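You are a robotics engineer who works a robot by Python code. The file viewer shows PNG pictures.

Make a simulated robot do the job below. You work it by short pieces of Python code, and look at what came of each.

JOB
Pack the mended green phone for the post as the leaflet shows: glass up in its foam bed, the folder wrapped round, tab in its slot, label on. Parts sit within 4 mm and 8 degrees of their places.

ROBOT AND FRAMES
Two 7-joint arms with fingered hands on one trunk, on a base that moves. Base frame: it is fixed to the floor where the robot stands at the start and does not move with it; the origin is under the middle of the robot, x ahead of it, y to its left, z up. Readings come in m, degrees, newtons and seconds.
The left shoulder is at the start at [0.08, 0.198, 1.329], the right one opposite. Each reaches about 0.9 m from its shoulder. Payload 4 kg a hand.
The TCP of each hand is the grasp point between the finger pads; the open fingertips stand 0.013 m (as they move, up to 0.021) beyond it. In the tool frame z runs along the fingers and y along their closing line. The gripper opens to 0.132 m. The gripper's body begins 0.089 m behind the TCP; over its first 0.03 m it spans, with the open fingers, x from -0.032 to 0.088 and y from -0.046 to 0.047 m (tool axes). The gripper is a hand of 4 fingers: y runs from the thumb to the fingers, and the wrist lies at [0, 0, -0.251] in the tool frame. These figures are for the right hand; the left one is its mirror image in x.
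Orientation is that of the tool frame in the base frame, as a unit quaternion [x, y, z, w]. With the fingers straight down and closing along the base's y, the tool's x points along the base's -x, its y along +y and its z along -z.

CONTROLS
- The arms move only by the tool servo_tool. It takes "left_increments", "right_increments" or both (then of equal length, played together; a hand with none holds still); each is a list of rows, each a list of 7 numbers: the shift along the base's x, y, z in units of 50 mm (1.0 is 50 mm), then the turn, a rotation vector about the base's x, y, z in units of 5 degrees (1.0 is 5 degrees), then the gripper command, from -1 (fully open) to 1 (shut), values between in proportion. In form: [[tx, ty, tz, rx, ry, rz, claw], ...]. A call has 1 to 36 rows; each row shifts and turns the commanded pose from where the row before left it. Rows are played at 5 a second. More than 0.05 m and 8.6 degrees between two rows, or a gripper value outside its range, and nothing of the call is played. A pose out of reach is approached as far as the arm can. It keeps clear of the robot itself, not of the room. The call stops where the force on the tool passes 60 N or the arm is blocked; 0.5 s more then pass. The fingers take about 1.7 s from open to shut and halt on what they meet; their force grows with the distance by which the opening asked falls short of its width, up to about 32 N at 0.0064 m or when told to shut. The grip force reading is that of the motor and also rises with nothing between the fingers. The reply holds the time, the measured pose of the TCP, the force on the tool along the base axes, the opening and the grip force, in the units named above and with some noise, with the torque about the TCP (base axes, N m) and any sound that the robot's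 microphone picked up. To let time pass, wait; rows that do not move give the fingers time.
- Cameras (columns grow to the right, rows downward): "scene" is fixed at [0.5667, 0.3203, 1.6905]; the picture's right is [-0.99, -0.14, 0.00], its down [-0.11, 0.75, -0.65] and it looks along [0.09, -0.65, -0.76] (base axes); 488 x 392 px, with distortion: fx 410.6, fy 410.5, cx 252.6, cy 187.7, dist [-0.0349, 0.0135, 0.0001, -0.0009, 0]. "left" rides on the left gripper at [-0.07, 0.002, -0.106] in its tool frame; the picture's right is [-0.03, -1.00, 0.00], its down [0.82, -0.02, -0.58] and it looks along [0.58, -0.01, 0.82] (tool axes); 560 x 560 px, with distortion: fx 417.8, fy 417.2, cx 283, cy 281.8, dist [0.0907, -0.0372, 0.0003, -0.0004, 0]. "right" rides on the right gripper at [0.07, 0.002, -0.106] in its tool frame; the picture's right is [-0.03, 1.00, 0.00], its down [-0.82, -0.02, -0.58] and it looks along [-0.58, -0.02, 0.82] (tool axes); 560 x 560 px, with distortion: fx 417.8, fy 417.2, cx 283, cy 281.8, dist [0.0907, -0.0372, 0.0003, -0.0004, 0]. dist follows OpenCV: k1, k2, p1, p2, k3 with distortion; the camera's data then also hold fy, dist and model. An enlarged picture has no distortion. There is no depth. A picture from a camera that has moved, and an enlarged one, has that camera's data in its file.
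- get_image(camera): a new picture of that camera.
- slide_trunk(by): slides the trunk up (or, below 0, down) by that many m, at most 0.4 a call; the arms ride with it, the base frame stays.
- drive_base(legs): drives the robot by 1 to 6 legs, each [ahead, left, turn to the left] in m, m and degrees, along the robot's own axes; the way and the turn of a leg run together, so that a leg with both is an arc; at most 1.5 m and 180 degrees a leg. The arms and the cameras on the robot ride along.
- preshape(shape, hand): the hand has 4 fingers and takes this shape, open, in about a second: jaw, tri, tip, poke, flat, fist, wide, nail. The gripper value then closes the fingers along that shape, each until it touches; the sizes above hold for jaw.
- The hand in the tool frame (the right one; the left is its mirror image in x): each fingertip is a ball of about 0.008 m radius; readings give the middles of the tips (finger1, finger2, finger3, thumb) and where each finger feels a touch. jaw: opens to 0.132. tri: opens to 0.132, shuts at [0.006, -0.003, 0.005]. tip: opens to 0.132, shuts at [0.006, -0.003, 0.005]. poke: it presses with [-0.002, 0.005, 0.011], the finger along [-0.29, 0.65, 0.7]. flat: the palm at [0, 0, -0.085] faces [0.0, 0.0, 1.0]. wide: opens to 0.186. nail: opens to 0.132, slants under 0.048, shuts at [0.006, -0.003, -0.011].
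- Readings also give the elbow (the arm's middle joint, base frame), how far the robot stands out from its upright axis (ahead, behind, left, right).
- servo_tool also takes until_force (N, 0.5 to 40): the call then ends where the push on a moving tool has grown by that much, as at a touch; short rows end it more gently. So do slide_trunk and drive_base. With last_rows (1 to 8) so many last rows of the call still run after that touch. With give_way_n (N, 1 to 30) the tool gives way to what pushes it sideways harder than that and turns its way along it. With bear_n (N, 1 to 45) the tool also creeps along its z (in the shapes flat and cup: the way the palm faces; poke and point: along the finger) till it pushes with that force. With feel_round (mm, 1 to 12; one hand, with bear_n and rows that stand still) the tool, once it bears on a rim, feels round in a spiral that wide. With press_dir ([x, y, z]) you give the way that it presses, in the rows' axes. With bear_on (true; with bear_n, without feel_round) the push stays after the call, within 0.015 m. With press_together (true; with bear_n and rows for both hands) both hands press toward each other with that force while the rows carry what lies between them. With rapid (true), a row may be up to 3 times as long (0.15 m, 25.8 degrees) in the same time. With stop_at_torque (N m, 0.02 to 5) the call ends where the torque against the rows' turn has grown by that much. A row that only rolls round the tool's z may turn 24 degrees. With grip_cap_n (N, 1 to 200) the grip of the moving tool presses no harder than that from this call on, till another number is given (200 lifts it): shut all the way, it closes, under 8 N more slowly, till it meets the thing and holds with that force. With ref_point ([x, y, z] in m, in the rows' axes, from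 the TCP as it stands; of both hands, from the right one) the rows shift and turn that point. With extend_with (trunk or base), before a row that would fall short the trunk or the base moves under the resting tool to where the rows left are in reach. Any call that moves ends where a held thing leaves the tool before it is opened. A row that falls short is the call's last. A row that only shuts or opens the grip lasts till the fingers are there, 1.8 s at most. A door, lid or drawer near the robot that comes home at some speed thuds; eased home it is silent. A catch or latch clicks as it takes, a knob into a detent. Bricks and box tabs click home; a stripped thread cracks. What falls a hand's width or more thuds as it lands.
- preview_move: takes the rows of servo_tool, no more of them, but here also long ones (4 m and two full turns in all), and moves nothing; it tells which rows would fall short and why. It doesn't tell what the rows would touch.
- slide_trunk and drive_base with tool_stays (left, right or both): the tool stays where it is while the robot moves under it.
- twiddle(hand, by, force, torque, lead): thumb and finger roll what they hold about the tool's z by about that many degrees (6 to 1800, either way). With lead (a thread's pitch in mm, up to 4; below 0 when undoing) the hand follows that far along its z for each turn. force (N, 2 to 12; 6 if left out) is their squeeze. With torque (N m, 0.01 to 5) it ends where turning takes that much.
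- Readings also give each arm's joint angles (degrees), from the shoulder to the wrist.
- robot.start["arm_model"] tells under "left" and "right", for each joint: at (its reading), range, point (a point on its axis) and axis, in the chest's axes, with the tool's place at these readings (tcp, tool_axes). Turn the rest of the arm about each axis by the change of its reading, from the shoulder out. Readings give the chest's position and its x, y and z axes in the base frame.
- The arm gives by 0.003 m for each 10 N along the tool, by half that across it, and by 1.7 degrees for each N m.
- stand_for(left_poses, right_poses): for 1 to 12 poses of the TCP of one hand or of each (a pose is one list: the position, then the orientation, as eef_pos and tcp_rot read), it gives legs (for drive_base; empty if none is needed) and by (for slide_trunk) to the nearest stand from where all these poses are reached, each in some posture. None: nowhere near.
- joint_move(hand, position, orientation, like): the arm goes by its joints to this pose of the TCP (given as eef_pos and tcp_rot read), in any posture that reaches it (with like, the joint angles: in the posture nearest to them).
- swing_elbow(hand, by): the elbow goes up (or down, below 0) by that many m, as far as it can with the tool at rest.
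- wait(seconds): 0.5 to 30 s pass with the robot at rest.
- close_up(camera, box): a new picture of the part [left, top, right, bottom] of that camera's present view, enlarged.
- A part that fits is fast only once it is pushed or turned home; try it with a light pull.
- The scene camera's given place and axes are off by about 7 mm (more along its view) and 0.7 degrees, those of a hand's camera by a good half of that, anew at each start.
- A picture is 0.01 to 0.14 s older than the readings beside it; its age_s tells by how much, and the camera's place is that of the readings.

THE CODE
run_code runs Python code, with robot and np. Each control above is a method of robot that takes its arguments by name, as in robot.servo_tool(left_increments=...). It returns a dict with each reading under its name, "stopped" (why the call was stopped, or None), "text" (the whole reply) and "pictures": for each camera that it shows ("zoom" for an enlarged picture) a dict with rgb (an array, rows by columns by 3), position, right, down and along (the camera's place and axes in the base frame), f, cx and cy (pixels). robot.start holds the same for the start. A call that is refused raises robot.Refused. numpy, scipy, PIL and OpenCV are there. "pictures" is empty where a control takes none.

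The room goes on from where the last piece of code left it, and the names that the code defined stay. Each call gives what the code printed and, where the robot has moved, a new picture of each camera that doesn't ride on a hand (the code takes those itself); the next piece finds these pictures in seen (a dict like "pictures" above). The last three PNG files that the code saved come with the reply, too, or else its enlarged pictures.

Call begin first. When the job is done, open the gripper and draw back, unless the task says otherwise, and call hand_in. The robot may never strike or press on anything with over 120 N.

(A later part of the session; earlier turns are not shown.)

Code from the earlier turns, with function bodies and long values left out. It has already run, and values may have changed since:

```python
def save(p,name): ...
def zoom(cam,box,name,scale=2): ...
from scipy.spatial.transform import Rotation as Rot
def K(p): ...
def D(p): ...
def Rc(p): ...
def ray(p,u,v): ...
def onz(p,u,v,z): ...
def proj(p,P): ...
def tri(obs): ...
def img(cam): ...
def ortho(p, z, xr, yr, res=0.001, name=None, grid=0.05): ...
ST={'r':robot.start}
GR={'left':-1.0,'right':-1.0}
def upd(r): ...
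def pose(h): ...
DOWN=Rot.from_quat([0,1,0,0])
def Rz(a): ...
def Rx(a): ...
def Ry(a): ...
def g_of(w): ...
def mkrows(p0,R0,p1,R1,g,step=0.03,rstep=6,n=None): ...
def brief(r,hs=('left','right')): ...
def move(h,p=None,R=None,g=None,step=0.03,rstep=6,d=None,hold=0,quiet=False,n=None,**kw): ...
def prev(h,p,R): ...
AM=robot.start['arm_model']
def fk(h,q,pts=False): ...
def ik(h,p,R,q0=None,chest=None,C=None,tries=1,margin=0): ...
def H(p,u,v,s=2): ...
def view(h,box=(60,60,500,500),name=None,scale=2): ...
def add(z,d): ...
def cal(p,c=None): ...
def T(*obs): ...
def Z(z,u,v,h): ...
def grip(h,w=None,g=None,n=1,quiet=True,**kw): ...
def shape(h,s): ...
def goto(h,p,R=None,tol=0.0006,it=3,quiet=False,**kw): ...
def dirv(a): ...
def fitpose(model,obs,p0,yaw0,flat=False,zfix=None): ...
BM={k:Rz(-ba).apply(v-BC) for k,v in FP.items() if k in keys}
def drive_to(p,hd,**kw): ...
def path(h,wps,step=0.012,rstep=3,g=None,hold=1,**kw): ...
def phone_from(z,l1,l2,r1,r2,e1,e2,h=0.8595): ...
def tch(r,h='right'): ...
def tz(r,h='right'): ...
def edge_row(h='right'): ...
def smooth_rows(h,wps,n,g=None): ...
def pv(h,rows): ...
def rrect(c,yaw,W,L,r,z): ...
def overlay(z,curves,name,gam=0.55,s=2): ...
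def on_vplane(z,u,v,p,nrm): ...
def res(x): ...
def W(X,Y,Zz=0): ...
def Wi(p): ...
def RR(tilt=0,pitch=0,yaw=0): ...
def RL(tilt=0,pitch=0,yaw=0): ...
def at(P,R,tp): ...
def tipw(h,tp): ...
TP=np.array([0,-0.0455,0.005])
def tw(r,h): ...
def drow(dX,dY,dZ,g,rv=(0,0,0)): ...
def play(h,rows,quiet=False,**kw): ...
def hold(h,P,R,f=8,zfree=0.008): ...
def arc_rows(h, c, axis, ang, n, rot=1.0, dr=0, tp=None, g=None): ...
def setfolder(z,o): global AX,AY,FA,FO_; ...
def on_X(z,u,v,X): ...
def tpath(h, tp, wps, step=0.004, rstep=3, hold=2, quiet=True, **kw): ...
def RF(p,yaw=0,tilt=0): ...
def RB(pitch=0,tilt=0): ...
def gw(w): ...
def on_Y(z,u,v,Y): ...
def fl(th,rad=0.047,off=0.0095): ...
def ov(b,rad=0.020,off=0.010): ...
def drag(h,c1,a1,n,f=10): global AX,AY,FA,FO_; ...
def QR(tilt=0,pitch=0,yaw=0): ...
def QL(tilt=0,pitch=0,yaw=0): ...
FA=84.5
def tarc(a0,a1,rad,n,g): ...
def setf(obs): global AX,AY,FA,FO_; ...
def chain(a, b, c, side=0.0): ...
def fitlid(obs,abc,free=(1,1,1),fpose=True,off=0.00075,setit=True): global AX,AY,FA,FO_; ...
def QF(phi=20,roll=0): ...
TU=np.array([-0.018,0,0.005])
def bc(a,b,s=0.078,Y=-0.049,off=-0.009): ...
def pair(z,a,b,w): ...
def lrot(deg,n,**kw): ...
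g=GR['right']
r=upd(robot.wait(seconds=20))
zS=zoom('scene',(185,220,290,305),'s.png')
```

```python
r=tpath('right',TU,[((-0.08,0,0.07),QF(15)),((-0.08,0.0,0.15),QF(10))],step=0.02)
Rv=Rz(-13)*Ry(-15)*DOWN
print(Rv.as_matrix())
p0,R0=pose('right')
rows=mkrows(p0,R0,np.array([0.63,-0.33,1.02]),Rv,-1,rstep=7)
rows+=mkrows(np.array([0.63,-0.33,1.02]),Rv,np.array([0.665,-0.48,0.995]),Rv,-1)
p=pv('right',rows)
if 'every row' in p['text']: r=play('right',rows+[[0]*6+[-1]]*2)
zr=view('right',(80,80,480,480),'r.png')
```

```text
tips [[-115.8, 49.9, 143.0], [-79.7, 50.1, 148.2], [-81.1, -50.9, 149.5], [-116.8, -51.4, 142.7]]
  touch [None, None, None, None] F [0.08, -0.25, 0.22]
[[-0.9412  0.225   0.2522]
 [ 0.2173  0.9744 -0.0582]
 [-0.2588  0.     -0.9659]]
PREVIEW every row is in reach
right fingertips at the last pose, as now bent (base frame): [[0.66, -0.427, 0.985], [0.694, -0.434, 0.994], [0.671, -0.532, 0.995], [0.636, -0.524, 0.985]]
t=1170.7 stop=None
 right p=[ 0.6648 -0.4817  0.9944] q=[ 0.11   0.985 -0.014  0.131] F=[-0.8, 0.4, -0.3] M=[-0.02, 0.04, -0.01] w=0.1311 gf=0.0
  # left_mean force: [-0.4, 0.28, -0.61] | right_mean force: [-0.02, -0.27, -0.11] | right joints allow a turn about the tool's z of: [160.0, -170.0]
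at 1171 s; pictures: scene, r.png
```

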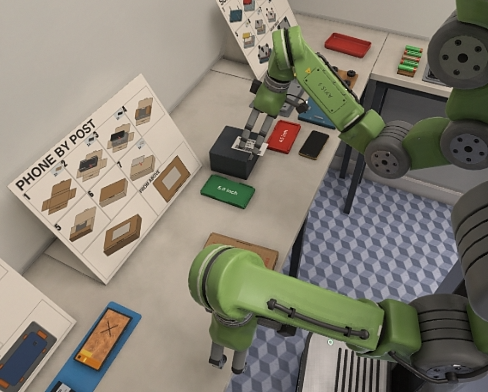

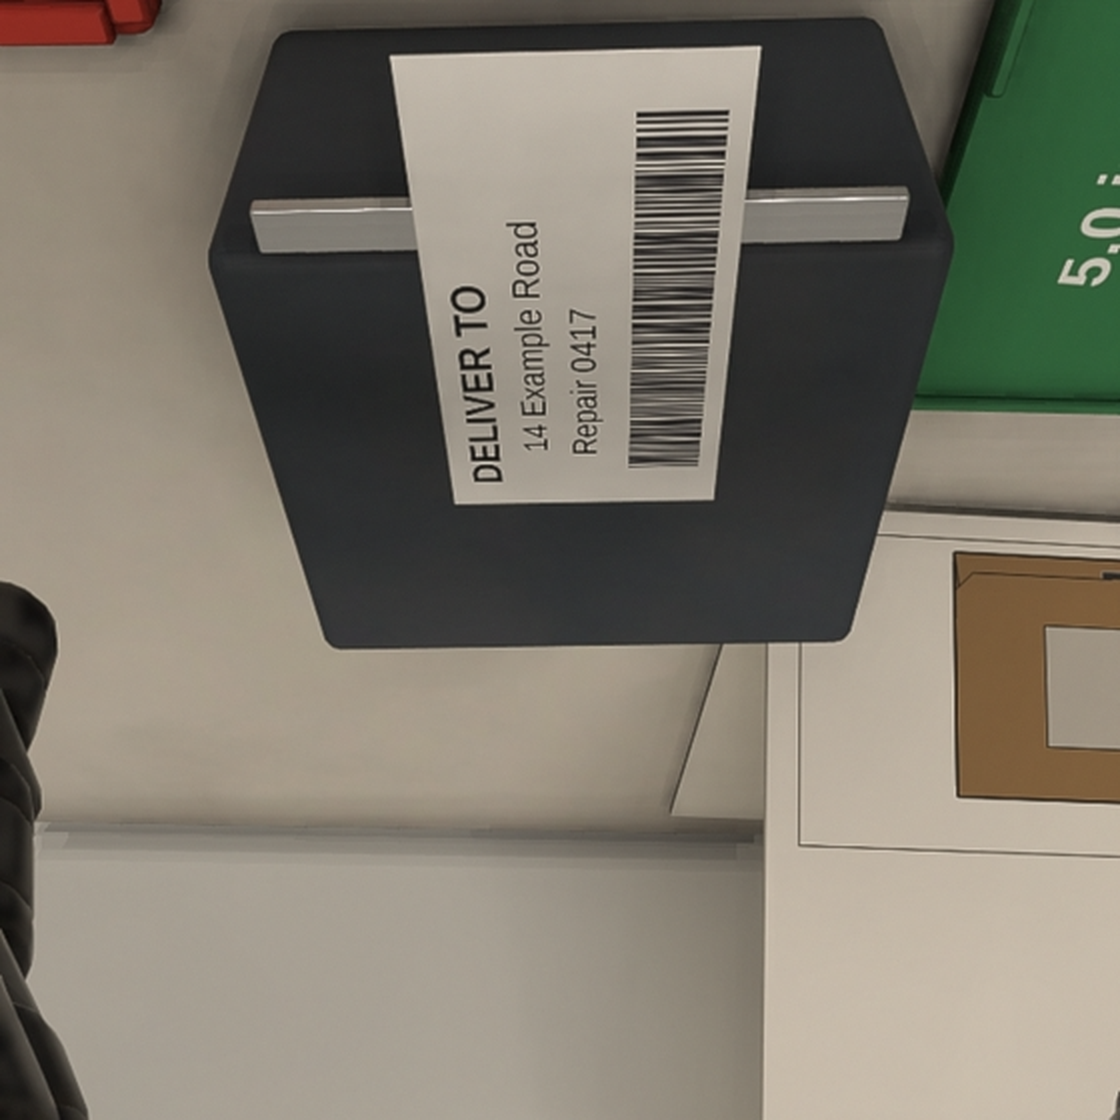

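```python
zA=zr
r=move('right',np.array([0.70,-0.42,0.985]),Rz(-13)*Rx(-12)*Ry(0)*DOWN,hold=2)
zB=view('right',(0,40,440,480),'r.png')
def RHz(hd,p,up=1):
    z=Rz(hd).apply([np.cos(np.radians(p)),0,-np.sin(np.radians(p))]);y=up*Rz(hd).apply([np.sin(np.radians(p)),0,np.cos(np.radians(p))])
    return Rot.from_matrix(np.array([np.cross(y,z),y,z]).T)
for up in (1,-1):
    print('up',up,'pick',ik('right',[0.652,-0.479,0.926],RHz(-13,0,up),tries=6,margin=3))
    for hd in (85,70,55):
        P=np.array([0.68,-0.148,0.917])-0.03*dirv(hd)
        print('  hd',hd,ik('right',P,RHz(hd,25,up),tries=6,margin=3))
print(ST['r']['right_joint angles'],ST['r']['chest position'])
```

```text
t=1172.7 stop=None
 right p=[ 0.6968 -0.4176  0.9864] q=[ 0.113  0.988 -0.105 -0.013] F=[-0.1, 0.0, 0.4] M=[0.06, -0.01, -0.01] w=0.1311 gf=0.0
  # left_mean force: [-0.06, 0.22, 0.01] | right_mean force: [0.36, 0.18, 0.23] | right joints allow a turn about the tool's z of: [150.0, -210.0]
up 1 pick (np.float64(1.8400003193322204e-05), array([ 43.1154, -50.6322,  45.7778,  70.4747, -73.0159,  49.1711,  39.3364]))
  hd 85 (np.float64(7.270921646926151e-07), array([  10.0963,  -16.0025,   43.1194,   61.3848, -158.0939,  122.8426,   41.5715]))
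  hd 70 (np.float64(2.996963004278145e-06), array([  10.8005,  -24.807 ,   34.4302,   82.1727, -148.6122,  105.9337,   59.6741]))
  hd 55 (np.float64(3.1994141224519965e-05), array([   7.6018,  -34.3121,   29.708 ,   95.8504, -141.2824,   84.048 ,   76.5768]))
up -1 pick (np.float64(9.101208122380398e-06), array([ 43.1026, -40.5343,  24.7095,  86.1589, 127.2473, -46.5791,  70.7261]))
  hd 85 (np.float64(4.891675267098655e-06), array([  10.0999,  -22.6381,   61.3215,   43.9304, -156.5255,  118.8852, -141.4876]))
  hd 70 (np.float64(4.936527187666487e-05), array([  10.8051,  -35.7455,   57.6082,   63.6588, -146.5313,  102.3145, -124.336 ]))
  hd 55 (np.float64(1.2982364840445325e-06), array([   7.6077,  -51.0766,   61.6272,   72.1639, -136.6175,   79.4175, -109.9644]))
[2.9, -13.9, 69.2, 60.5, 98.3, 157.5, 20.4] [0.2467, -0.1033, 1.361]
at 1173 s; pictures: scene, r.png
```

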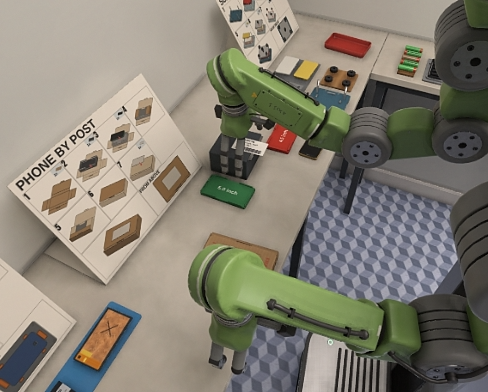

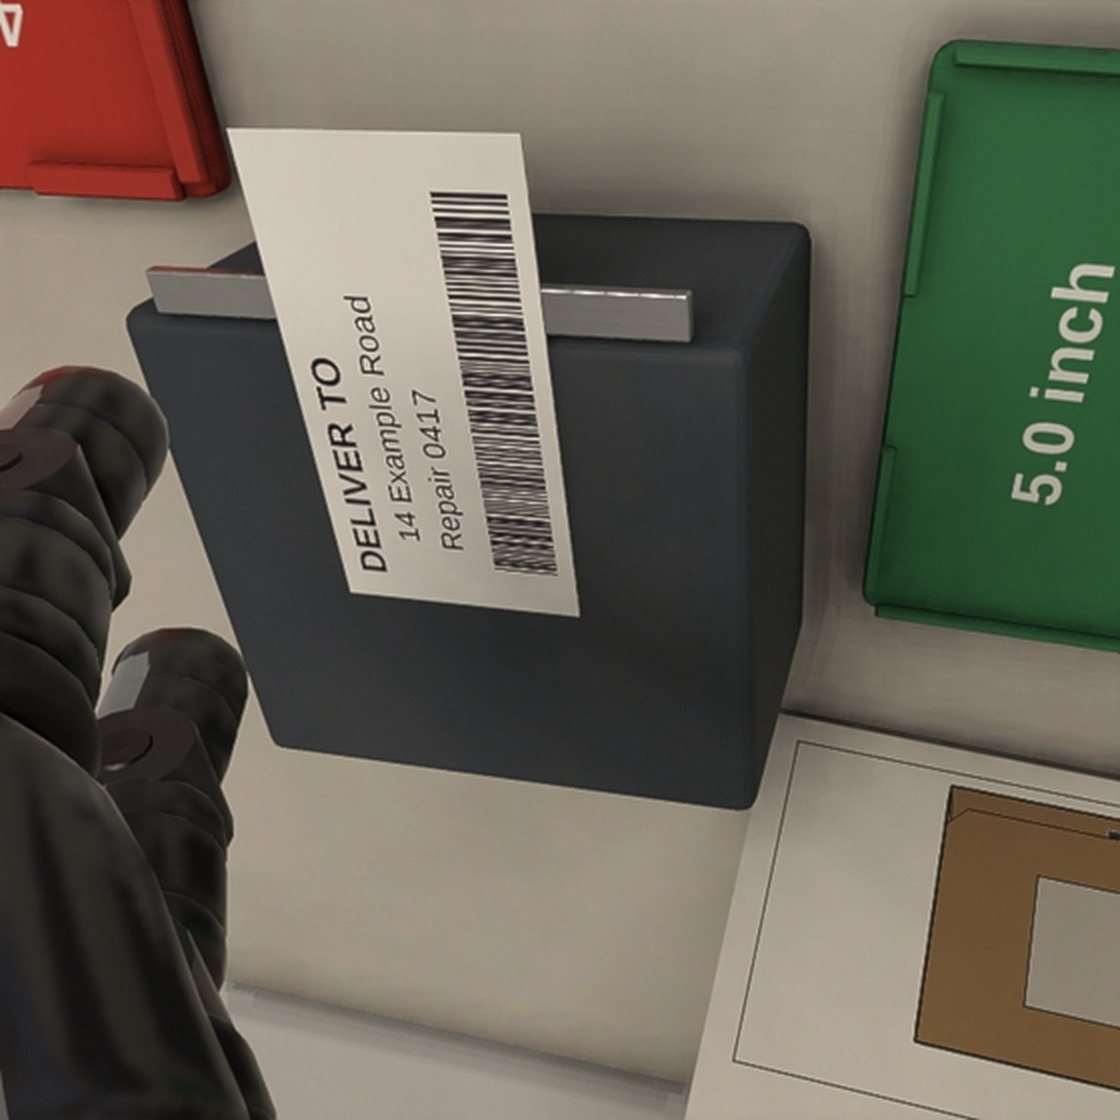

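```python
LC={}
for k,a,b in (('nr',(390,56),(227,128)),('nl',(762,46),(520,133)),('fl',(714,500),(580,617)),('fr',(455,504),(351,592)),('bar_r',(253,200),(148,267)),('bar_l',(907,187),(690,290))):
    t=T((zA,*a),(zB,*b));LC[k]=t[0];print(k,t)
print(np.linalg.norm(LC['nr']-LC['nl']),np.linalg.norm(LC['nr']-LC['fr']),np.linalg.norm(LC['fl']-LC['nl']),np.linalg.norm(LC['fl']-LC['fr']))
ax=(LC['fl']+LC['fr']-LC['nl']-LC['nr'])/2;print(np.degrees(np.arctan2(ax[1],ax[0])),ax)
print('scene',[Wi(Z(zS,u,v,0.8515+h)) for u,v,h in ((242,121,0.024),(258,112,0.026),(865,302,0.024),(863,288,0.026))])
r=move('left',W(0.0,0.045,0.115),QL(0),g=-1,hold=2)
zl=view('left',(60,0,500,440),'l.png')
```

```text
nr (array([ 0.6419, -0.5025,  0.9241]), [0.0001, 0.0001])
nl (array([ 0.6529, -0.4535,  0.9249]), [0.0002, 0.0002])
fl (array([ 0.7408, -0.4737,  0.9248]), [0.0, 0.0])
fr (array([ 0.7297, -0.5226,  0.9242]), [0.0, 0.0])
bar_r (array([ 0.6595, -0.5318,  0.9218]), [0.0005, 0.0005])
bar_l (array([ 0.6818, -0.4348,  0.922 ]), [0.0001, 0.0001])
0.050271012262230096 0.09004158577968506 0.09020327569375756 0.05019774151130733
-12.92546624051236 [ 0.0878 -0.0202 -0.    ]
scene [array([-0.0494, -0.086 ,  0.024 ]), array([-0.0522, -0.0825,  0.026 ]), array([-0.0489,  0.0842,  0.024 ]), array([-0.0515,  0.0828,  0.026 ])]
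t=1175.5 stop=None
 left p=[ 0.6294 -0.1523  0.9668] q=[ 0.995 -0.101  0.003  0.001] F=[-0.1, 0.2, -0.4] M=[0.0, 0.0, 0.01] w=0.1317 gf=0.0
  # left_mean force: [0.03, -0.57, -0.39] | right_mean force: [0.09, 0.04, -0.08] | left joints allow a turn about the tool's z of: [240.0, -120.0]
at 1176 s; pictures: scene, l.png
```

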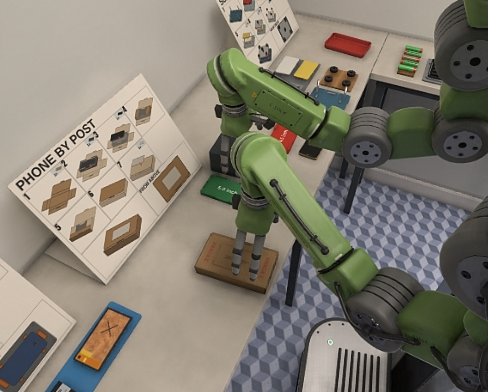

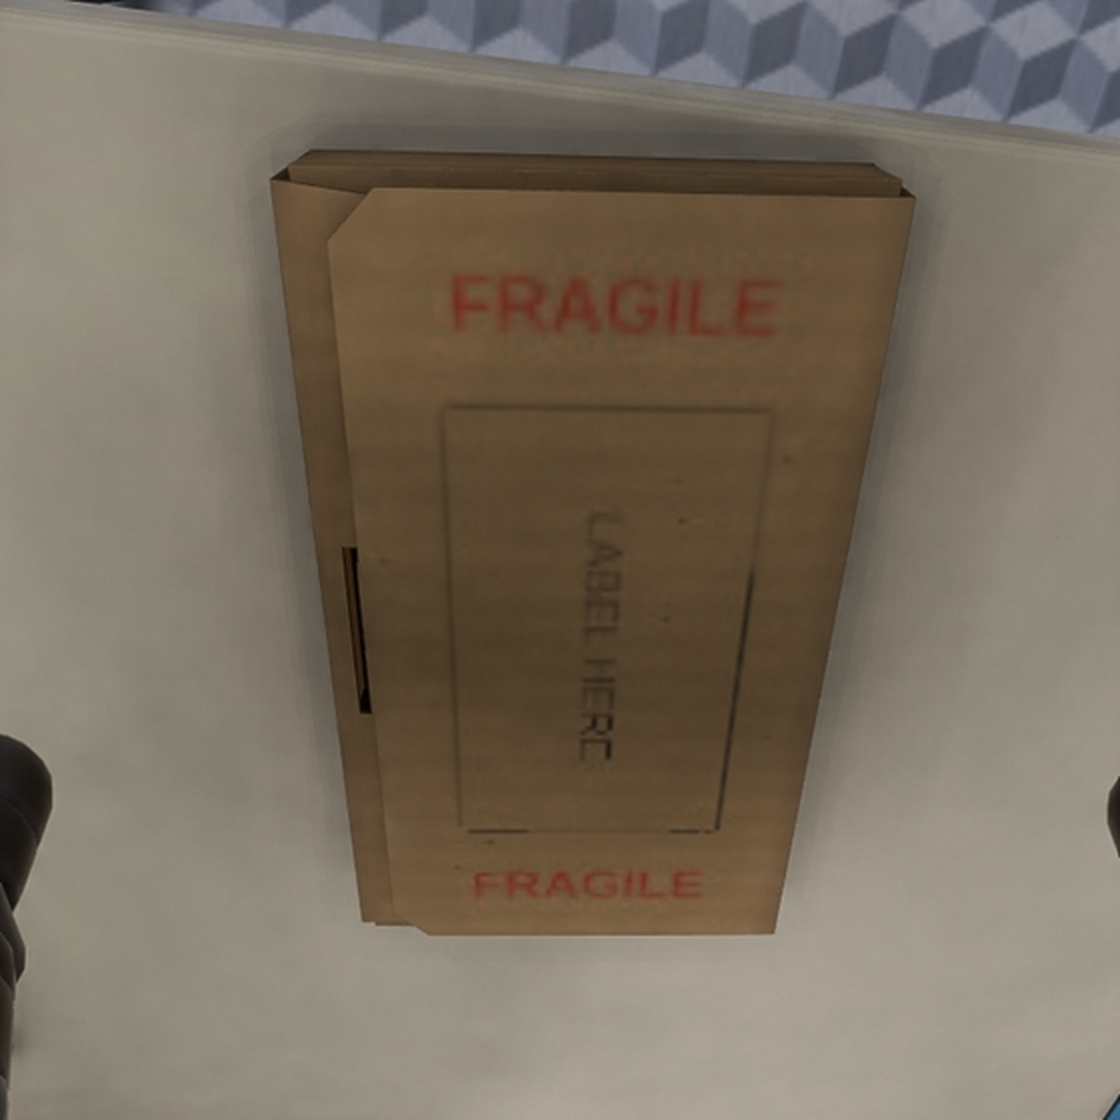

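```python
BM.update({'cl_bl':np.array([0.0491,0.083,0.029]),'cl_br':np.array([0.0491,-0.083,0.029]),'cb_fl':np.array([-0.0484,0.0838,-0.0008]),'cb_bl':np.array([0.0484,0.0838,-0.0008])})
setf([(zl,'cl_bl',914,198),(zl,'cl_br',775,934),(zl,'cb_fl',311,150),(zl,'cb_bl',873,164)])
for u,v,h in ((443,406,0.0305),(772,411,0.0295),(718,830,0.0295),(461,830,0.0305),(329,239,0.031),(372,188,0.031),(430,935,0.031),(272,179,0.026),(362,920,0.026),(914,198,0.029),(775,934,0.029)): print(Wi(Z(zl,u,v,0.8515+h)))
r=goto('left',W(-0.001,0,0.07),QL(0),quiet=True,it=1)
r=grip('left',0.122)
r=move('left',W(-0.001,0,0.021),QL(0),step=0.006,until_force=3,hold=2,quiet=True);tw(r,'left');print(r['stopped'])
zl=view('left',(0,0,560,560),'l.png')
```

```text
pose [ 0.676  -0.1619  0.8515] [79.4876  0.     -0.    ] rms px 1.67
[-0.0251  0.0494  0.0305]
[0.0314 0.0492 0.0295]
[ 0.0315 -0.047   0.0295]
[-0.0258 -0.0471  0.0305]
[-0.0415  0.076   0.031 ]
[-0.0341  0.0834  0.031 ]
[-0.0345 -0.0804  0.031 ]
[-0.0504  0.0835  0.026 ]
[-0.0516 -0.0809  0.026 ]
[0.0491 0.0831 0.029 ]
[ 0.0488 -0.0808  0.029 ]
  tips [[-69.4, 18.7, 14.4], [-69.6, -17.5, 15.2], [67.4, -17.0, 14.2], [67.9, 18.2, 13.4]]
  touch [None, None, None, None] F [0.26, -0.06, -0.4]
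None
at 1182 s; pictures: scene, l.png
```

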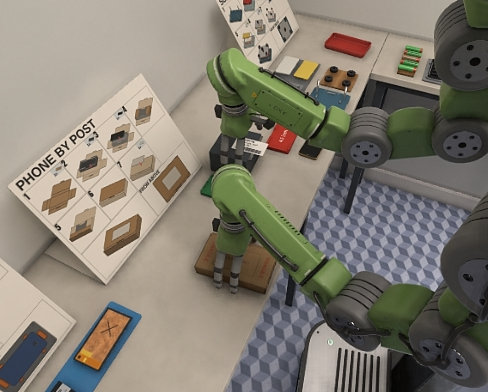

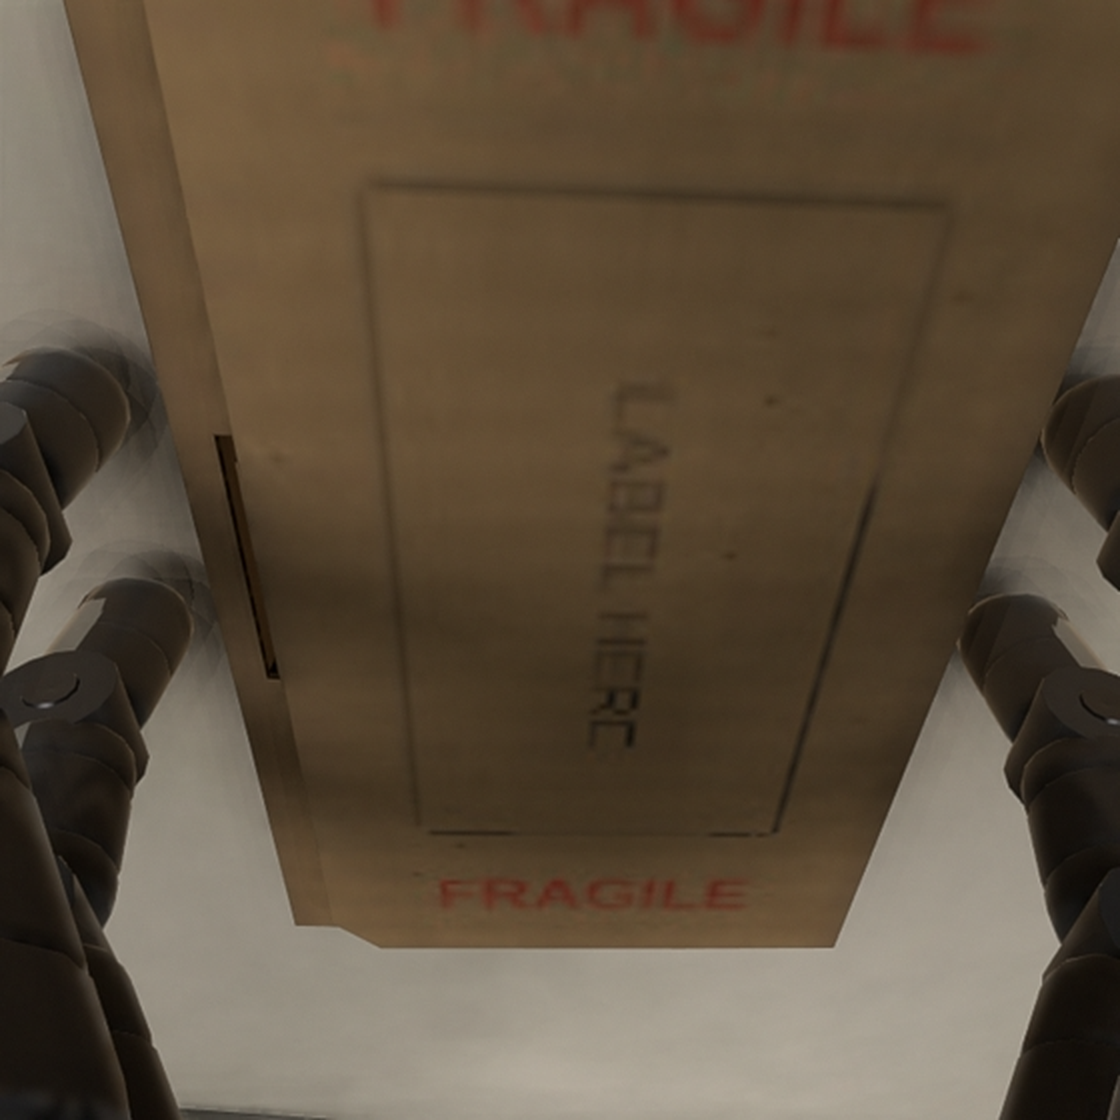

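```python
rows=[[0]*6+[g_of(w)] for w in (0.115,0.11,0.105,0.101,0.097,0.094,0.092,0.092)]
r=play('left',rows,quiet=True,grip_cap_n=6);tw(r,'left');print(r['left_grip_width'],r['left_grip_force'],[l for l in r['text'].split('\n') if 'heard' in l])
p0,R0=pose('left')
FA1=-14.0;c1=np.array([0.682,-0.148,0.8515])
p1=c1+Rz(FA1).apply(Wi(p0));R1=Rz(FA1-FA)*R0
rows=smooth_rows('left',[(p1,R1)],32)
p=pv('left',rows)
if 'every row' in p['text'] and r['left_grip_force']>2:
    r=play('left',rows+[[0]*6+[GR['left']]]*2,quiet=True)
    FO_=c1;FA=FA1;AX=dirv(FA);AY=dirv(FA+90)
    tw(r,'left');print(r['left_grip_width'],r['left_grip_force'],r['stopped'],[l for l in r['text'].split('\n') if 'heard' in l])
zl=view('left',(0,0,560,560),'l.png')
```

```text
tips [[-57.1, 18.8, 12.9], [-57.3, -16.5, 13.3], [55.7, -17.2, 12.7], [56.7, 19.7, 12.8]]
  touch [[-51.1, 19.6, 12.3], [-51.0, -18.3, 13.8], [50.8, -17.9, 13.2], [50.6, 19.4, 11.7]] F [0.19, 0.2, -0.03]
0.1007 6.0 ['heard: click']
PREVIEW every row is in reach
left fingertips at the last pose, as now bent (base frame): [[0.632, -0.115, 0.864], [0.623, -0.149, 0.865], [0.734, -0.177, 0.864], [0.742, -0.142, 0.864]]
  tips [[-56.7, 19.0, 11.7], [-56.9, -16.3, 12.1], [56.2, -17.0, 11.5], [57.1, 19.9, 11.6]]
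  touch [[-50.8, 19.4, 11.9], [-50.6, -17.1, 11.4], [50.5, -17.3, 11.5], [51.5, 18.6, 11.6]] F [0.38, 0.04, 0.82]
0.1008 6.0 None []
at 1192 s; pictures: scene, l.png
```

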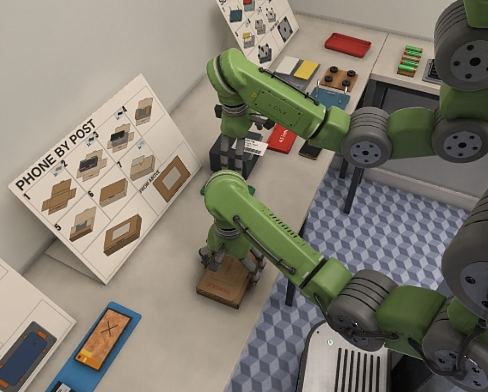

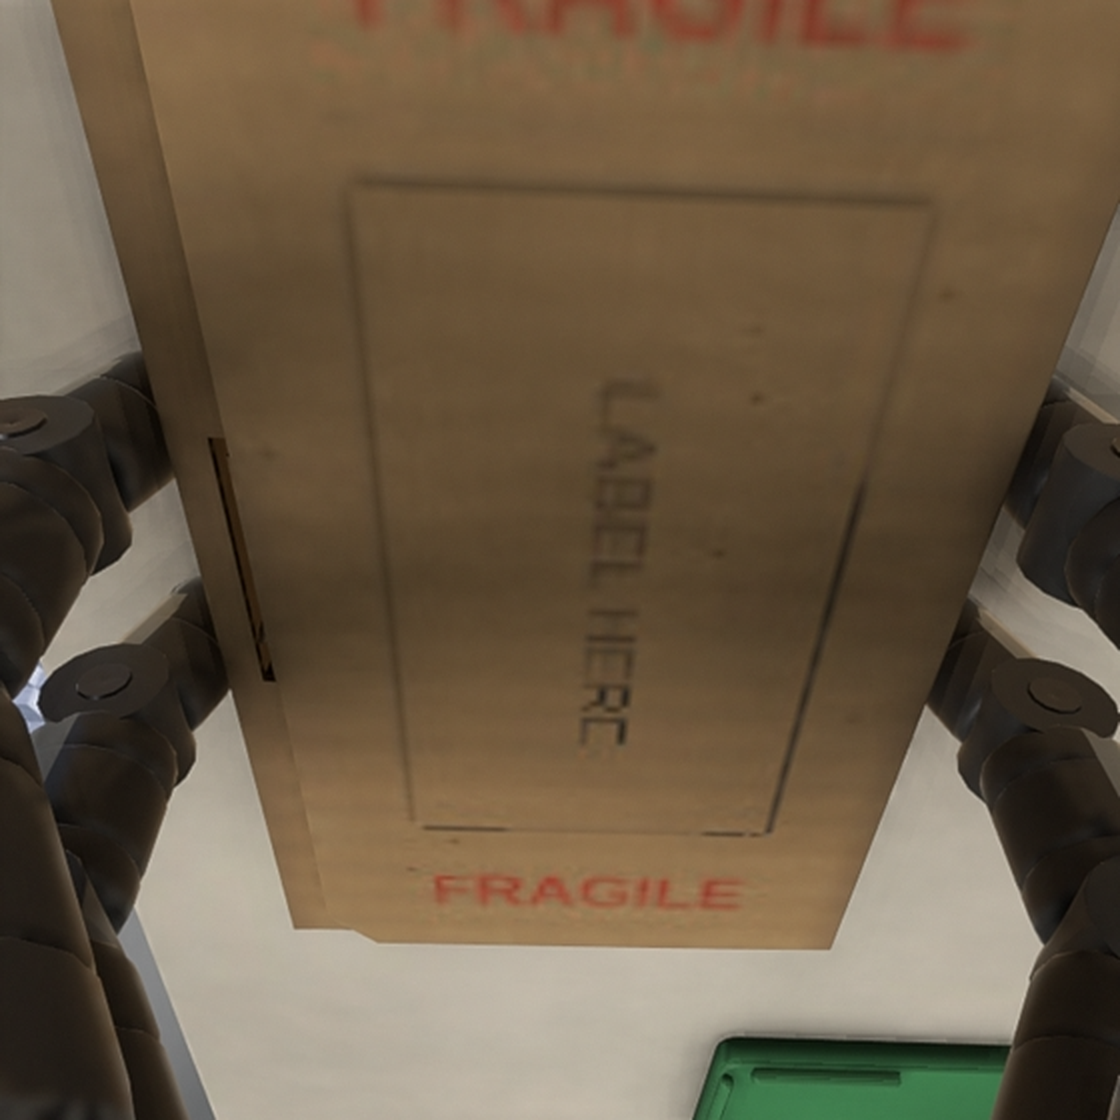

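```python
rows=[[0]*6+[g_of(w)] for w in (0.1,0.104,0.11,0.118,0.124,0.124)]
r=play('left',rows,quiet=True,grip_cap_n=200);print([l for l in r['text'].split('\n') if 'heard' in l])
r=move('left',W(0,0,0.07),step=0.015,quiet=True)
r=move('left',W(0,0.05,0.11),QL(0),hold=2);
zl=view('left',(60,0,500,440),'l.png')
```

```text
['heard: click']
t=1197.0 stop=None
 left p=[ 0.6958 -0.0989  0.961 ] q=[-0.614  0.789 -0.004 -0.001] F=[0.6, -0.2, -0.1] M=[0.02, 0.0, 0.03] w=0.1213 gf=0.1
  # left_mean force: [-0.12, 0.07, 0.03] | right_mean force: [0.44, -0.15, 0.09] | left joints allow a turn about the tool's z of: [130.0, -230.0]
at 1198 s; pictures: scene, l.png
```

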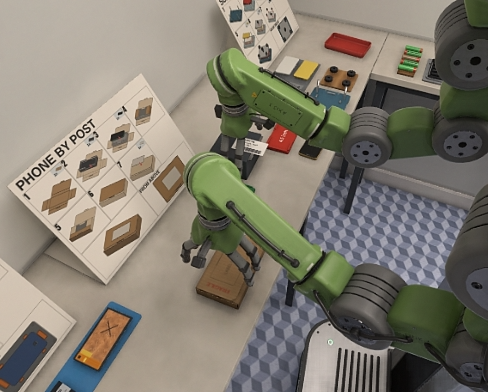

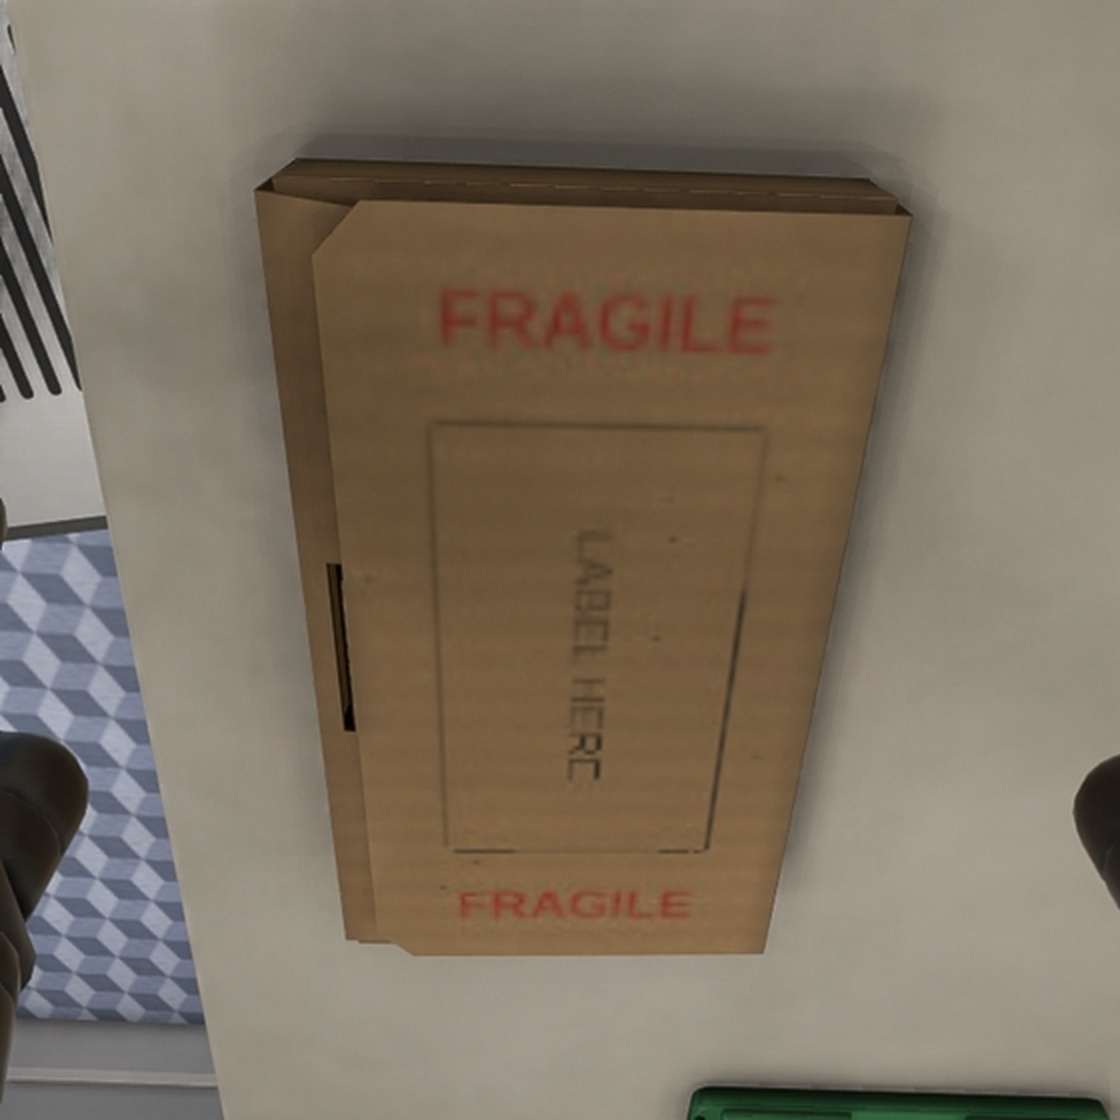

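```python
setf([(zl,'cl_bl',912,216),(zl,'cl_br',765,953),(zl,'cb_fl',297,159),(zl,'cb_bl',868,179)])
FR=[Z(zl,u,v,0.8515+h) for u,v,h in ((430,423,0.0305),(767,429,0.0295),(707,851,0.0295),(447,851,0.0305))]
print([Wi(p) for p in FR],Wi(np.mean(FR,0)))
LAX=dirv(-12.93);LN=(LC['nr']+LC['nl'])/2
RP=RHz(-12.93,0,1)
pre=LN-0.05*LAX+[0,0,0.0]
pick=LN+0.003*LAX
print(pre,pick)
place=W(0.003,-0.035,0.066);RPl=RHz(FA+90,25,1)
def P7(p,R): return [float(x) for x in p]+[float(x) for x in R.as_quat()]
s=robot.stand_for(right_poses=[P7(pre,RP),P7(pick,RP),P7(pre+[0,0,0.08],RP),P7(place,RPl)],left_poses=[P7(W(0.003,0.04,0.04),QL(0))])
print(s['text'])
for P in (pre+[0,0,0.08],pre,pick):
    e,q=ik('right',P,RP,q0=np.array([43,-50,45,70,-73,49,39]),margin=3);print(e,q,np.round([np.array(ST['r']['chest position'])+np.array(ST['r']['chest axes']).T@x for x in fk('right',q,True)[2][3:6]],3))
```

```text
pose [ 0.6828 -0.1469  0.8515] [-13.7038   0.      -0.    ] rms px 1.75
[array([-0.0251,  0.0493,  0.0305]), array([0.0316, 0.0493, 0.0295]), array([ 0.0313, -0.0471,  0.0295]), array([-0.0258, -0.0475,  0.0305])] [0.003 0.001 0.03 ]
[ 0.5987 -0.4668  0.9245] [ 0.6503 -0.4787  0.9245]
legs: [[0.0, 0.075, 0.0]]
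by: 0.0
7.383234058031306e-07 [ 59.1433 -62.369   42.5524  95.7151 -95.9252  62.1427  55.5433] [[ 0.231 -0.151  1.114]
 [ 0.268 -0.229  1.055]
 [ 0.354 -0.411  1.005]]
5.911545805930701e-07 [ 59.1334 -56.4945  44.825   74.1523 -88.1518  66.4838  38.3367] [[ 0.245 -0.181  1.097]
 [ 0.275 -0.244  1.02 ]
 [ 0.354 -0.411  0.925]]
1.6263284363759645e-08 [ 43.4239 -50.3853  45.2315  70.5416 -73.2639  49.6756  39.1106] [[ 0.233 -0.224  1.084]
 [ 0.282 -0.28   1.011]
 [ 0.405 -0.422  0.925]]
at 1198 s; pictures: scene
```

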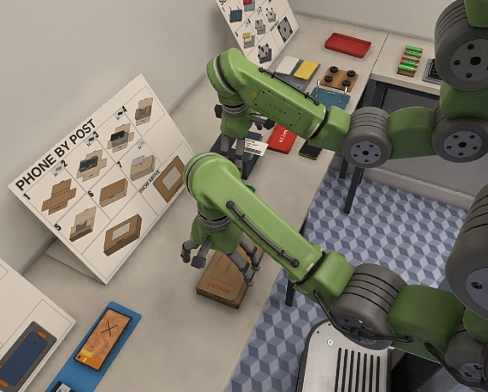

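```python
r=move('right',np.array([0.69,-0.42,1.0]),Rz(-13)*Ry(-15)*DOWN,g=g_of(0.03),hold=3,quiet=True)
r=move('left',d=[0,0.03,0.02],quiet=True)
r=upd(robot.drive_base(legs=[[-0.17,-0.02,0.0]]));brief(r);print(r['robot x, y, heading'],r['chest position'],r['right_joint angles'])
p0,R0=pose('right')
pA=np.array([0.56,-0.44,1.02]);RA=Rz(-13)*Ry(-60)*DOWN
pB=np.array([0.575,-0.461,0.99])
rows=mkrows(p0,R0,pA,RA,GR['right'],rstep=7)+mkrows(pA,RA,pB,RP,GR['right'],rstep=7)
print(len(rows));pv('right',rows);
for P in (pB,pre,pick):
  for q0 in ([20,-20,30,80,-73,49,39],[20,-20,30,80,107,-49,-141]):
    e,q=ik('right',P,RP,q0=np.array(q0),margin=3);print(e,q,np.round([np.array(ST['r']['chest position'])+np.array(ST['r']['chest axes']).T@x for x in fk('right',q,True)[2][3:6]],3).tolist())
```

```text
t=1202.3 stop=None
 left p=[ 0.5194 -0.0715  0.9825] q=[-0.615  0.789 -0.003  0.   ] F=[0.5, -0.5, 0.5] M=[0.02, 0.0, -0.01] w=0.1213 gf=0.1
 right p=[ 0.5147 -0.4239  1.0018] q=[ 0.114  0.985 -0.016  0.131] F=[0.3, -0.4, 0.4] M=[0.03, 0.02, -0.01] w=0.0290 gf=0.0
[0.0678, -0.1079, -5.4] [0.0714, -0.1068, 1.3634] [11.1, -20.4, 55.6, 91.6, 122.5, 145.7, 28.6]
21
PREVIEW right hand would fall short: row 7, 8, 9, 10, 11, 12, 13, 14, 15, 16, 17, 18, 19, 20, 21 (row 7: joint 5 at its end (1 is at the shoulder); short by 0.005 m and 4.0 degrees; another posture of the arm reaches the last pose; with extend_with the robot looks for a place from which the rows are in reach)
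right fingertips at the last pose, as now bent (base frame): [[0.587, -0.443, 1.013], [0.579, -0.478, 1.013], [0.579, -0.478, 0.967], [0.587, -0.442, 0.967]]
8.260246332875227e-07 [ 19.9539 -37.1627  33.0439  87.564  -67.4792  16.2608  58.5886] [[0.06, -0.276, 1.06], [0.144, -0.316, 1.013], [0.33, -0.405, 0.99]]
6.384024720109902e-07 [  19.9439  -38.49     35.6451   85.7394  122.7244  -16.5435 -115.1817] [[0.061, -0.276, 1.063], [0.144, -0.316, 1.015], [0.33, -0.405, 0.99]]
1.4617560532651095e-06 [ 18.794  -23.3498  20.4078  77.4213 -42.8044  22.0351  30.1295] [[0.094, -0.293, 1.04], [0.171, -0.328, 0.979], [0.354, -0.411, 0.924]]
1.3976753062415168e-06 [  18.7945  -22.7826   19.1886   78.2838  147.9022  -21.8392 -138.4066] [[0.094, -0.293, 1.039], [0.171, -0.328, 0.979], [0.354, -0.411, 0.924]]
6.8335077180103526e-06 [ 16.7748 -13.6216  18.8427  69.9197 -38.094   20.106   26.7442] [[0.141, -0.314, 1.037], [0.22, -0.346, 0.977], [0.405, -0.422, 0.924]]
1.7302284408679866e-06 [  16.7766  -12.9708   17.3829   70.9767  151.5432  -19.8644 -142.7259] [[0.14, -0.314, 1.036], [0.22, -0.346, 0.976], [0.405, -0.422, 0.924]]
at 1202 s; pictures: scene
```

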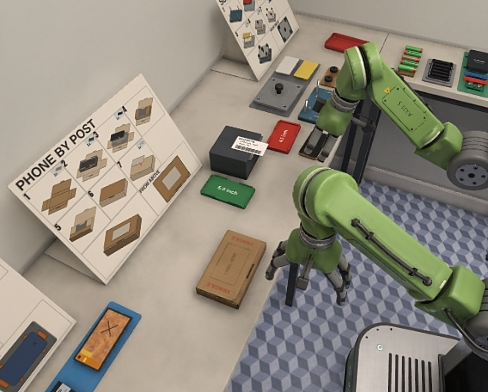

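```python
ch_=np.array(ST['r']['chest position']);C_=np.array(ST['r']['chest axes']).T
qc=np.array(ST['r']['right_joint angles'])
pB=np.array([0.55,-0.455,1.0])
for q0 in ([20,-20,30,80,-73,49,39],[20,-20,30,80,107,-49,-141]):
    e,q=ik('right',pB,RP,q0=np.array(q0),margin=3);print('target',q)
    for f in np.linspace(0,1,7):
        t,A,P=fk('right',qc+(q-qc)*f,True);print('   ',np.round(ch_+C_@t,3),np.round((C_@A)[:,2],2))
    # carry to the box with the base back in front
    e,q=ik('right',pick+[0,0,0.06],RP,q0=q,margin=3);print(' lift',q)
    for f in np.linspace(0,1,7):
        chf=ch_+f*np.array([0.15,0.02,0]);P=(pick+[0,0,0.06])*(1-f)+(place+[0,0,0.04])*f;R_=RHz(-13+f*(FA+90+13),25*f,1)
        e,q=ik('right',P,R_,q0=q,chest=chf,margin=3);print('  ',round(e,4),q.round(0),np.round([chf+C_@x for x in fk('right',q,True)[2][3:7]],2).tolist())
```

```text
target [ 21.5133 -41.1403  31.3325  94.0638 -73.2211  17.5232  63.6966]
    [ 0.514 -0.421  1.002] [ 0.26 -0.06 -0.96]
    [ 0.426 -0.597  1.03 ] [-0.05 -0.74 -0.67]
    [ 0.352 -0.657  1.165] [-0.28 -0.96  0.04]
    [ 0.375 -0.596  1.287] [-0.09 -0.71  0.7 ]
    [ 0.476 -0.491  1.287] [ 0.41 -0.3   0.86]
    [ 0.557 -0.433  1.158] [ 0.86 -0.1   0.5 ]
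    [ 0.55  -0.455  1.   ] [ 0.97 -0.22 -0.  ]
 lift [ 16.7795 -20.097   26.2141  79.4739 -68.768   11.8916  62.452 ]
   0.0 [ 17. -20.  26.  80. -69.  12.  62.] [[0.13, -0.31, 1.04], [0.21, -0.34, 1.0], [0.41, -0.42, 0.98], [0.47, -0.44, 0.98]]
   0.0 [  22.  -29.   37.   77. -100.   34.   80.] [[0.14, -0.3, 1.06], [0.22, -0.34, 1.01], [0.4, -0.44, 1.0], [0.47, -0.44, 0.99]]
   0.0 [  26.  -30.   40.   78. -114.   57.   79.] [[0.16, -0.29, 1.06], [0.24, -0.34, 1.02], [0.42, -0.45, 1.01], [0.49, -0.43, 1.0]]
   0.0 [  27.  -29.   42.   77. -125.   76.   74.] [[0.2, -0.29, 1.06], [0.28, -0.35, 1.03], [0.46, -0.46, 1.03], [0.51, -0.42, 1.01]]
   0.0 [  25.  -26.   43.   75. -135.   93.   68.] [[0.24, -0.3, 1.06], [0.32, -0.35, 1.03], [0.5, -0.46, 1.04], [0.55, -0.41, 1.02]]
   0.0 [  20.  -23.   44.   72. -145.  107.   61.] [[0.28, -0.31, 1.07], [0.37, -0.35, 1.04], [0.56, -0.44, 1.05], [0.59, -0.38, 1.03]]
   0.0 [  13.  -18.   45.   69. -155.  119.   53.] [[0.33, -0.31, 1.07], [0.43, -0.34, 1.04], [0.62, -0.4, 1.06], [0.64, -0.34, 1.03]]
target [  21.5     -43.8119   36.3729   90.6163  119.3571  -17.9955 -111.1406]
    [ 0.514 -0.421  1.002] [ 0.26 -0.06 -0.96]
    [ 0.503 -0.515  0.98 ] [ 0.26 -0.41 -0.87]
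    [ 0.503 -0.582  0.985] [ 0.33 -0.66 -0.68]
    [ 0.516 -0.611  1.003] [ 0.47 -0.77 -0.43]
    [ 0.537 -0.597  1.017] [ 0.66 -0.72 -0.21]
    [ 0.553 -0.542  1.018] [ 0.85 -0.53 -0.06]
    [ 0.55  -0.455  1.   ] [ 0.97 -0.22 -0.  ]
 lift [  16.7716  -22.1379   30.5452   76.357   121.3435  -12.304  -115.5904]
   0.0 [  17.  -22.   30.   77.  121.  -12. -116.] [[0.13, -0.31, 1.05], [0.21, -0.34, 1.0], [0.41, -0.42, 0.98], [0.47, -0.44, 0.98]]
   0.0 [ 22. -31.  41.  74.  99. -34. -84.] [[0.14, -0.3, 1.06], [0.22, -0.34, 1.02], [0.4, -0.44, 1.0], [0.47, -0.44, 0.99]]
   0.0 [ 26. -33.  45.  74.  97. -56. -72.] [[0.16, -0.29, 1.07], [0.25, -0.34, 1.02], [0.42, -0.45, 1.01], [0.49, -0.43, 1.0]]
   0.0 [ 27. -32.  48.  72.  98. -76. -65.] [[0.2, -0.3, 1.07], [0.28, -0.35, 1.03], [0.46, -0.46, 1.03], [0.51, -0.42, 1.01]]
   0.0 [ 25. -30.  51.  69. 100. -92. -59.] [[0.24, -0.3, 1.07], [0.32, -0.35, 1.04], [0.5, -0.46, 1.04], [0.55, -0.41, 1.02]]
   0.0 [  20.  -26.   53.   65.  103. -106.  -54.] [[0.28, -0.31, 1.08], [0.37, -0.35, 1.05], [0.56, -0.44, 1.05], [0.59, -0.38, 1.03]]
   0.0 [  13.  -22.   54.   61.  104. -117.  -50.] [[0.33, -0.31, 1.09], [0.43, -0.34, 1.05], [0.62, -0.4, 1.06], [0.64, -0.34, 1.03]]
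at 1202 s; pictures: none, as the robot has not moved
```

```python
r=upd(robot.joint_move(hand='right',position=[0.55,-0.455,1.0],orientation=[float(x) for x in RP.as_quat()],like=[21.5,-43.8,36.4,90.6,119.4,-18.0,-111.1]));brief(r,('right',));print(r['right_joint angles'],r['right_elbow'])
r=upd(robot.slide_trunk(by=0.04));print(r['chest position'])
r=upd(robot.drive_base(legs=[[0.03,0,0]]));print(r['robot x, y, heading'])
p0,R0=pose('right');print(p0)
rows=mkrows(p0,R0,LN-0.04*LAX+[0,0,0.03],RP,GR['right'],step=0.015)+[[0,0,-0.3,0,0,0,GR['right']]]*2+[list(LAX*0.2)+[0,0,0,GR['right']]]*4
pv('right',rows)
r=goto('right',LN-0.04*LAX+[0,0,0.03],RP,step=0.015);print(r['right_joint angles'],r['right_elbow'])
zr=view('right',(60,60,500,500),'r.png')
zS=zoom('scene',(200,100,380,240),'s.png');zS['hand']='scene'
```

```text
Traceback (most recent call last):
  File "code172", line 1, in <module>
    r=upd(robot.joint_move(hand='right',position=[0.55,-0.455,1.0],orientation=[float(x) for x in RP.as_quat()],like=[21.5,-43.8,36.4,90.6,119.4,-18.0,-111.1]));brief(r,('right',));print(r['right_joint angles'],r['right_elbow'])
          ~~~~~~~~~~~~~~~~^^^^^^^^^^^^^^^^^^^^^^^^^^^^^^^^^^^^^^^^^^^^^^^^^^^^^^^^^^^^^^^^^^^^^^^^^^^^^^^^^^^^^^^^^^^^^^^^^^^^^^^^^^^^^^^^^^^^^^^^^^^^^^^^^^^^^
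Refused: it found no way there; nothing moved
at 1202 s; pictures: scene
```

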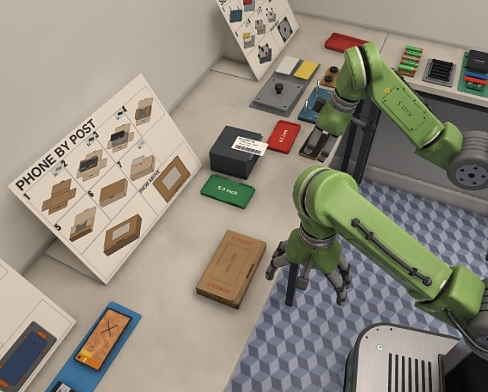

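```python
def jpath_rows(h,q1,n,g,lift=0.0):
    r=ST['r'];ch_=np.array(r['chest position']);C_=np.array(r['chest axes']).T;qc=np.array(r[h+'_joint angles'])
    p0,R0=pose(h);t,A=fk(h,qc);dp=p0-(ch_+C_@t);dR=R0*Rot.from_matrix(C_@A).inv();rows=[];pp,Rp=p0,R0
    for i in range(1,n+1):
        f=i/n;t,A=fk(h,qc+(q1-qc)*f);p1=ch_+C_@t+dp*(1-f)+[0,0,lift*np.sin(np.pi*f)];R1=Rot.from_rotvec(dR.as_rotvec()*(1-f))*Rot.from_matrix(C_@A)
        rows+=mkrows(pp,Rp,p1,R1,g,n=1);pp,Rp=p1,R1
    return rows
for pB in ([0.59,-0.465,0.97],[0.59,-0.465,1.0]):
    e,q=ik('right',pB,RP,q0=np.array([20,-20,45,70,120,-30,-120]),margin=3);print(e,q)
    rows=jpath_rows('right',q,32,GR['right'],0.01)
    pv('right',rows)
print(AM['right']['range'])
```

```text
1.2074192173332901e-06 [  19.259   -34.5093   35.0484   79.4496  133.6817  -17.7739 -125.7726]
PREVIEW every row is in reach
right fingertips at the last pose, as now bent (base frame): [[0.601, -0.447, 0.992], [0.593, -0.482, 0.992], [0.593, -0.482, 0.946], [0.601, -0.446, 0.946]]
2.2073061665882273e-06 [  19.2557  -39.98     43.2491   80.2566  121.5912  -15.5013 -114.4677]
PREVIEW every row is in reach
right fingertips at the last pose, as now bent (base frame): [[0.601, -0.447, 1.022], [0.593, -0.482, 1.022], [0.593, -0.482, 0.976], [0.602, -0.446, 0.976]]
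[[-107.0, 107.0], [-66.0, 124.0], [-26.0, 95.0], [2.0, 147.0], [-164.0, 164.0], [-164.0, 164.0], [-172.0, 172.0]]
at 1202 s; pictures: scene
```

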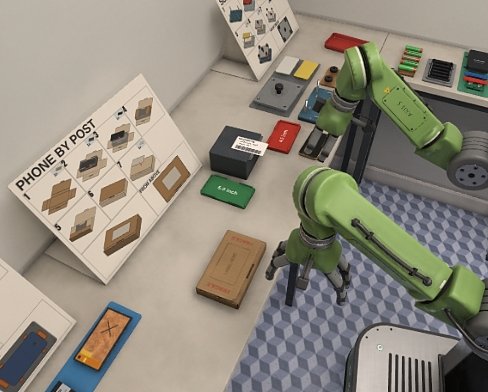

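```python
r=play('right',rows+[[0]*6+[GR['right']]]*2);print(r['right_joint angles'],r['right_elbow'])
p0,R0=pose('right')
tgt=LN-0.035*LAX+[0,0,0.0]
rows=mkrows(p0,R0,tgt,RP,GR['right'],step=0.01)
p=pv('right',rows+[list(LAX*0.2)+[0,0,0,GR['right']]]*4)
if 'every row' in p['text']:
    r=goto('right',tgt+[0,0,0.02],RP,step=0.01);print(r['right_joint angles'],r['right_elbow'],r['right_fingertips'])
zr=view('right',(60,60,500,500),'r.png')
zS=zoom('scene',(200,100,380,240),'s.png');zS['hand']='scene'
```

```text
t=1209.1 stop=None
 right p=[ 0.593  -0.4635  0.9988] q=[0.553 0.441 0.441 0.552] F=[0.5, 0.0, -0.2] M=[0.0, 0.0, 0.0] w=0.0290 gf=0.1
  # left_mean force: [-0.06, 0.24, -0.21] | right_mean force: [-0.3, 1.03, 0.0] | right joints allow a turn about the tool's z of: [40.0, -80.0]
[18.7, -34.7, 32.1, 88.8, 111.7, -13.8, -105.1] [0.0736, -0.2815, 1.0582]
PREVIEW every row is in reach
right fingertips at the last pose, as now bent (base frame): [[0.66, -0.462, 0.948], [0.652, -0.497, 0.948], [0.652, -0.497, 0.902], [0.66, -0.461, 0.902]]
t=1213.4 stop=None
 right p=[ 0.6129 -0.4699  0.9441] q=[0.552 0.443 0.44  0.553] F=[1.0, -0.1, 0.1] M=[-0.03, 0.01, 0.0] w=0.0290 gf=0.1
  # right joints allow a turn about the tool's z of: [280.0, -50.0]
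[17.9, -17.7, 9.2, 89.9, 132.5, -15.8, -125.6] [0.0945, -0.2956, 1.0249] [[0.0176, 0.023, 0.0057], [-0.0178, 0.0237, 0.0043], [-0.018, -0.0233, 0.005], [0.019, -0.023, 0.0042]]
at 1214 s; pictures: scene, r.png, s.png
```

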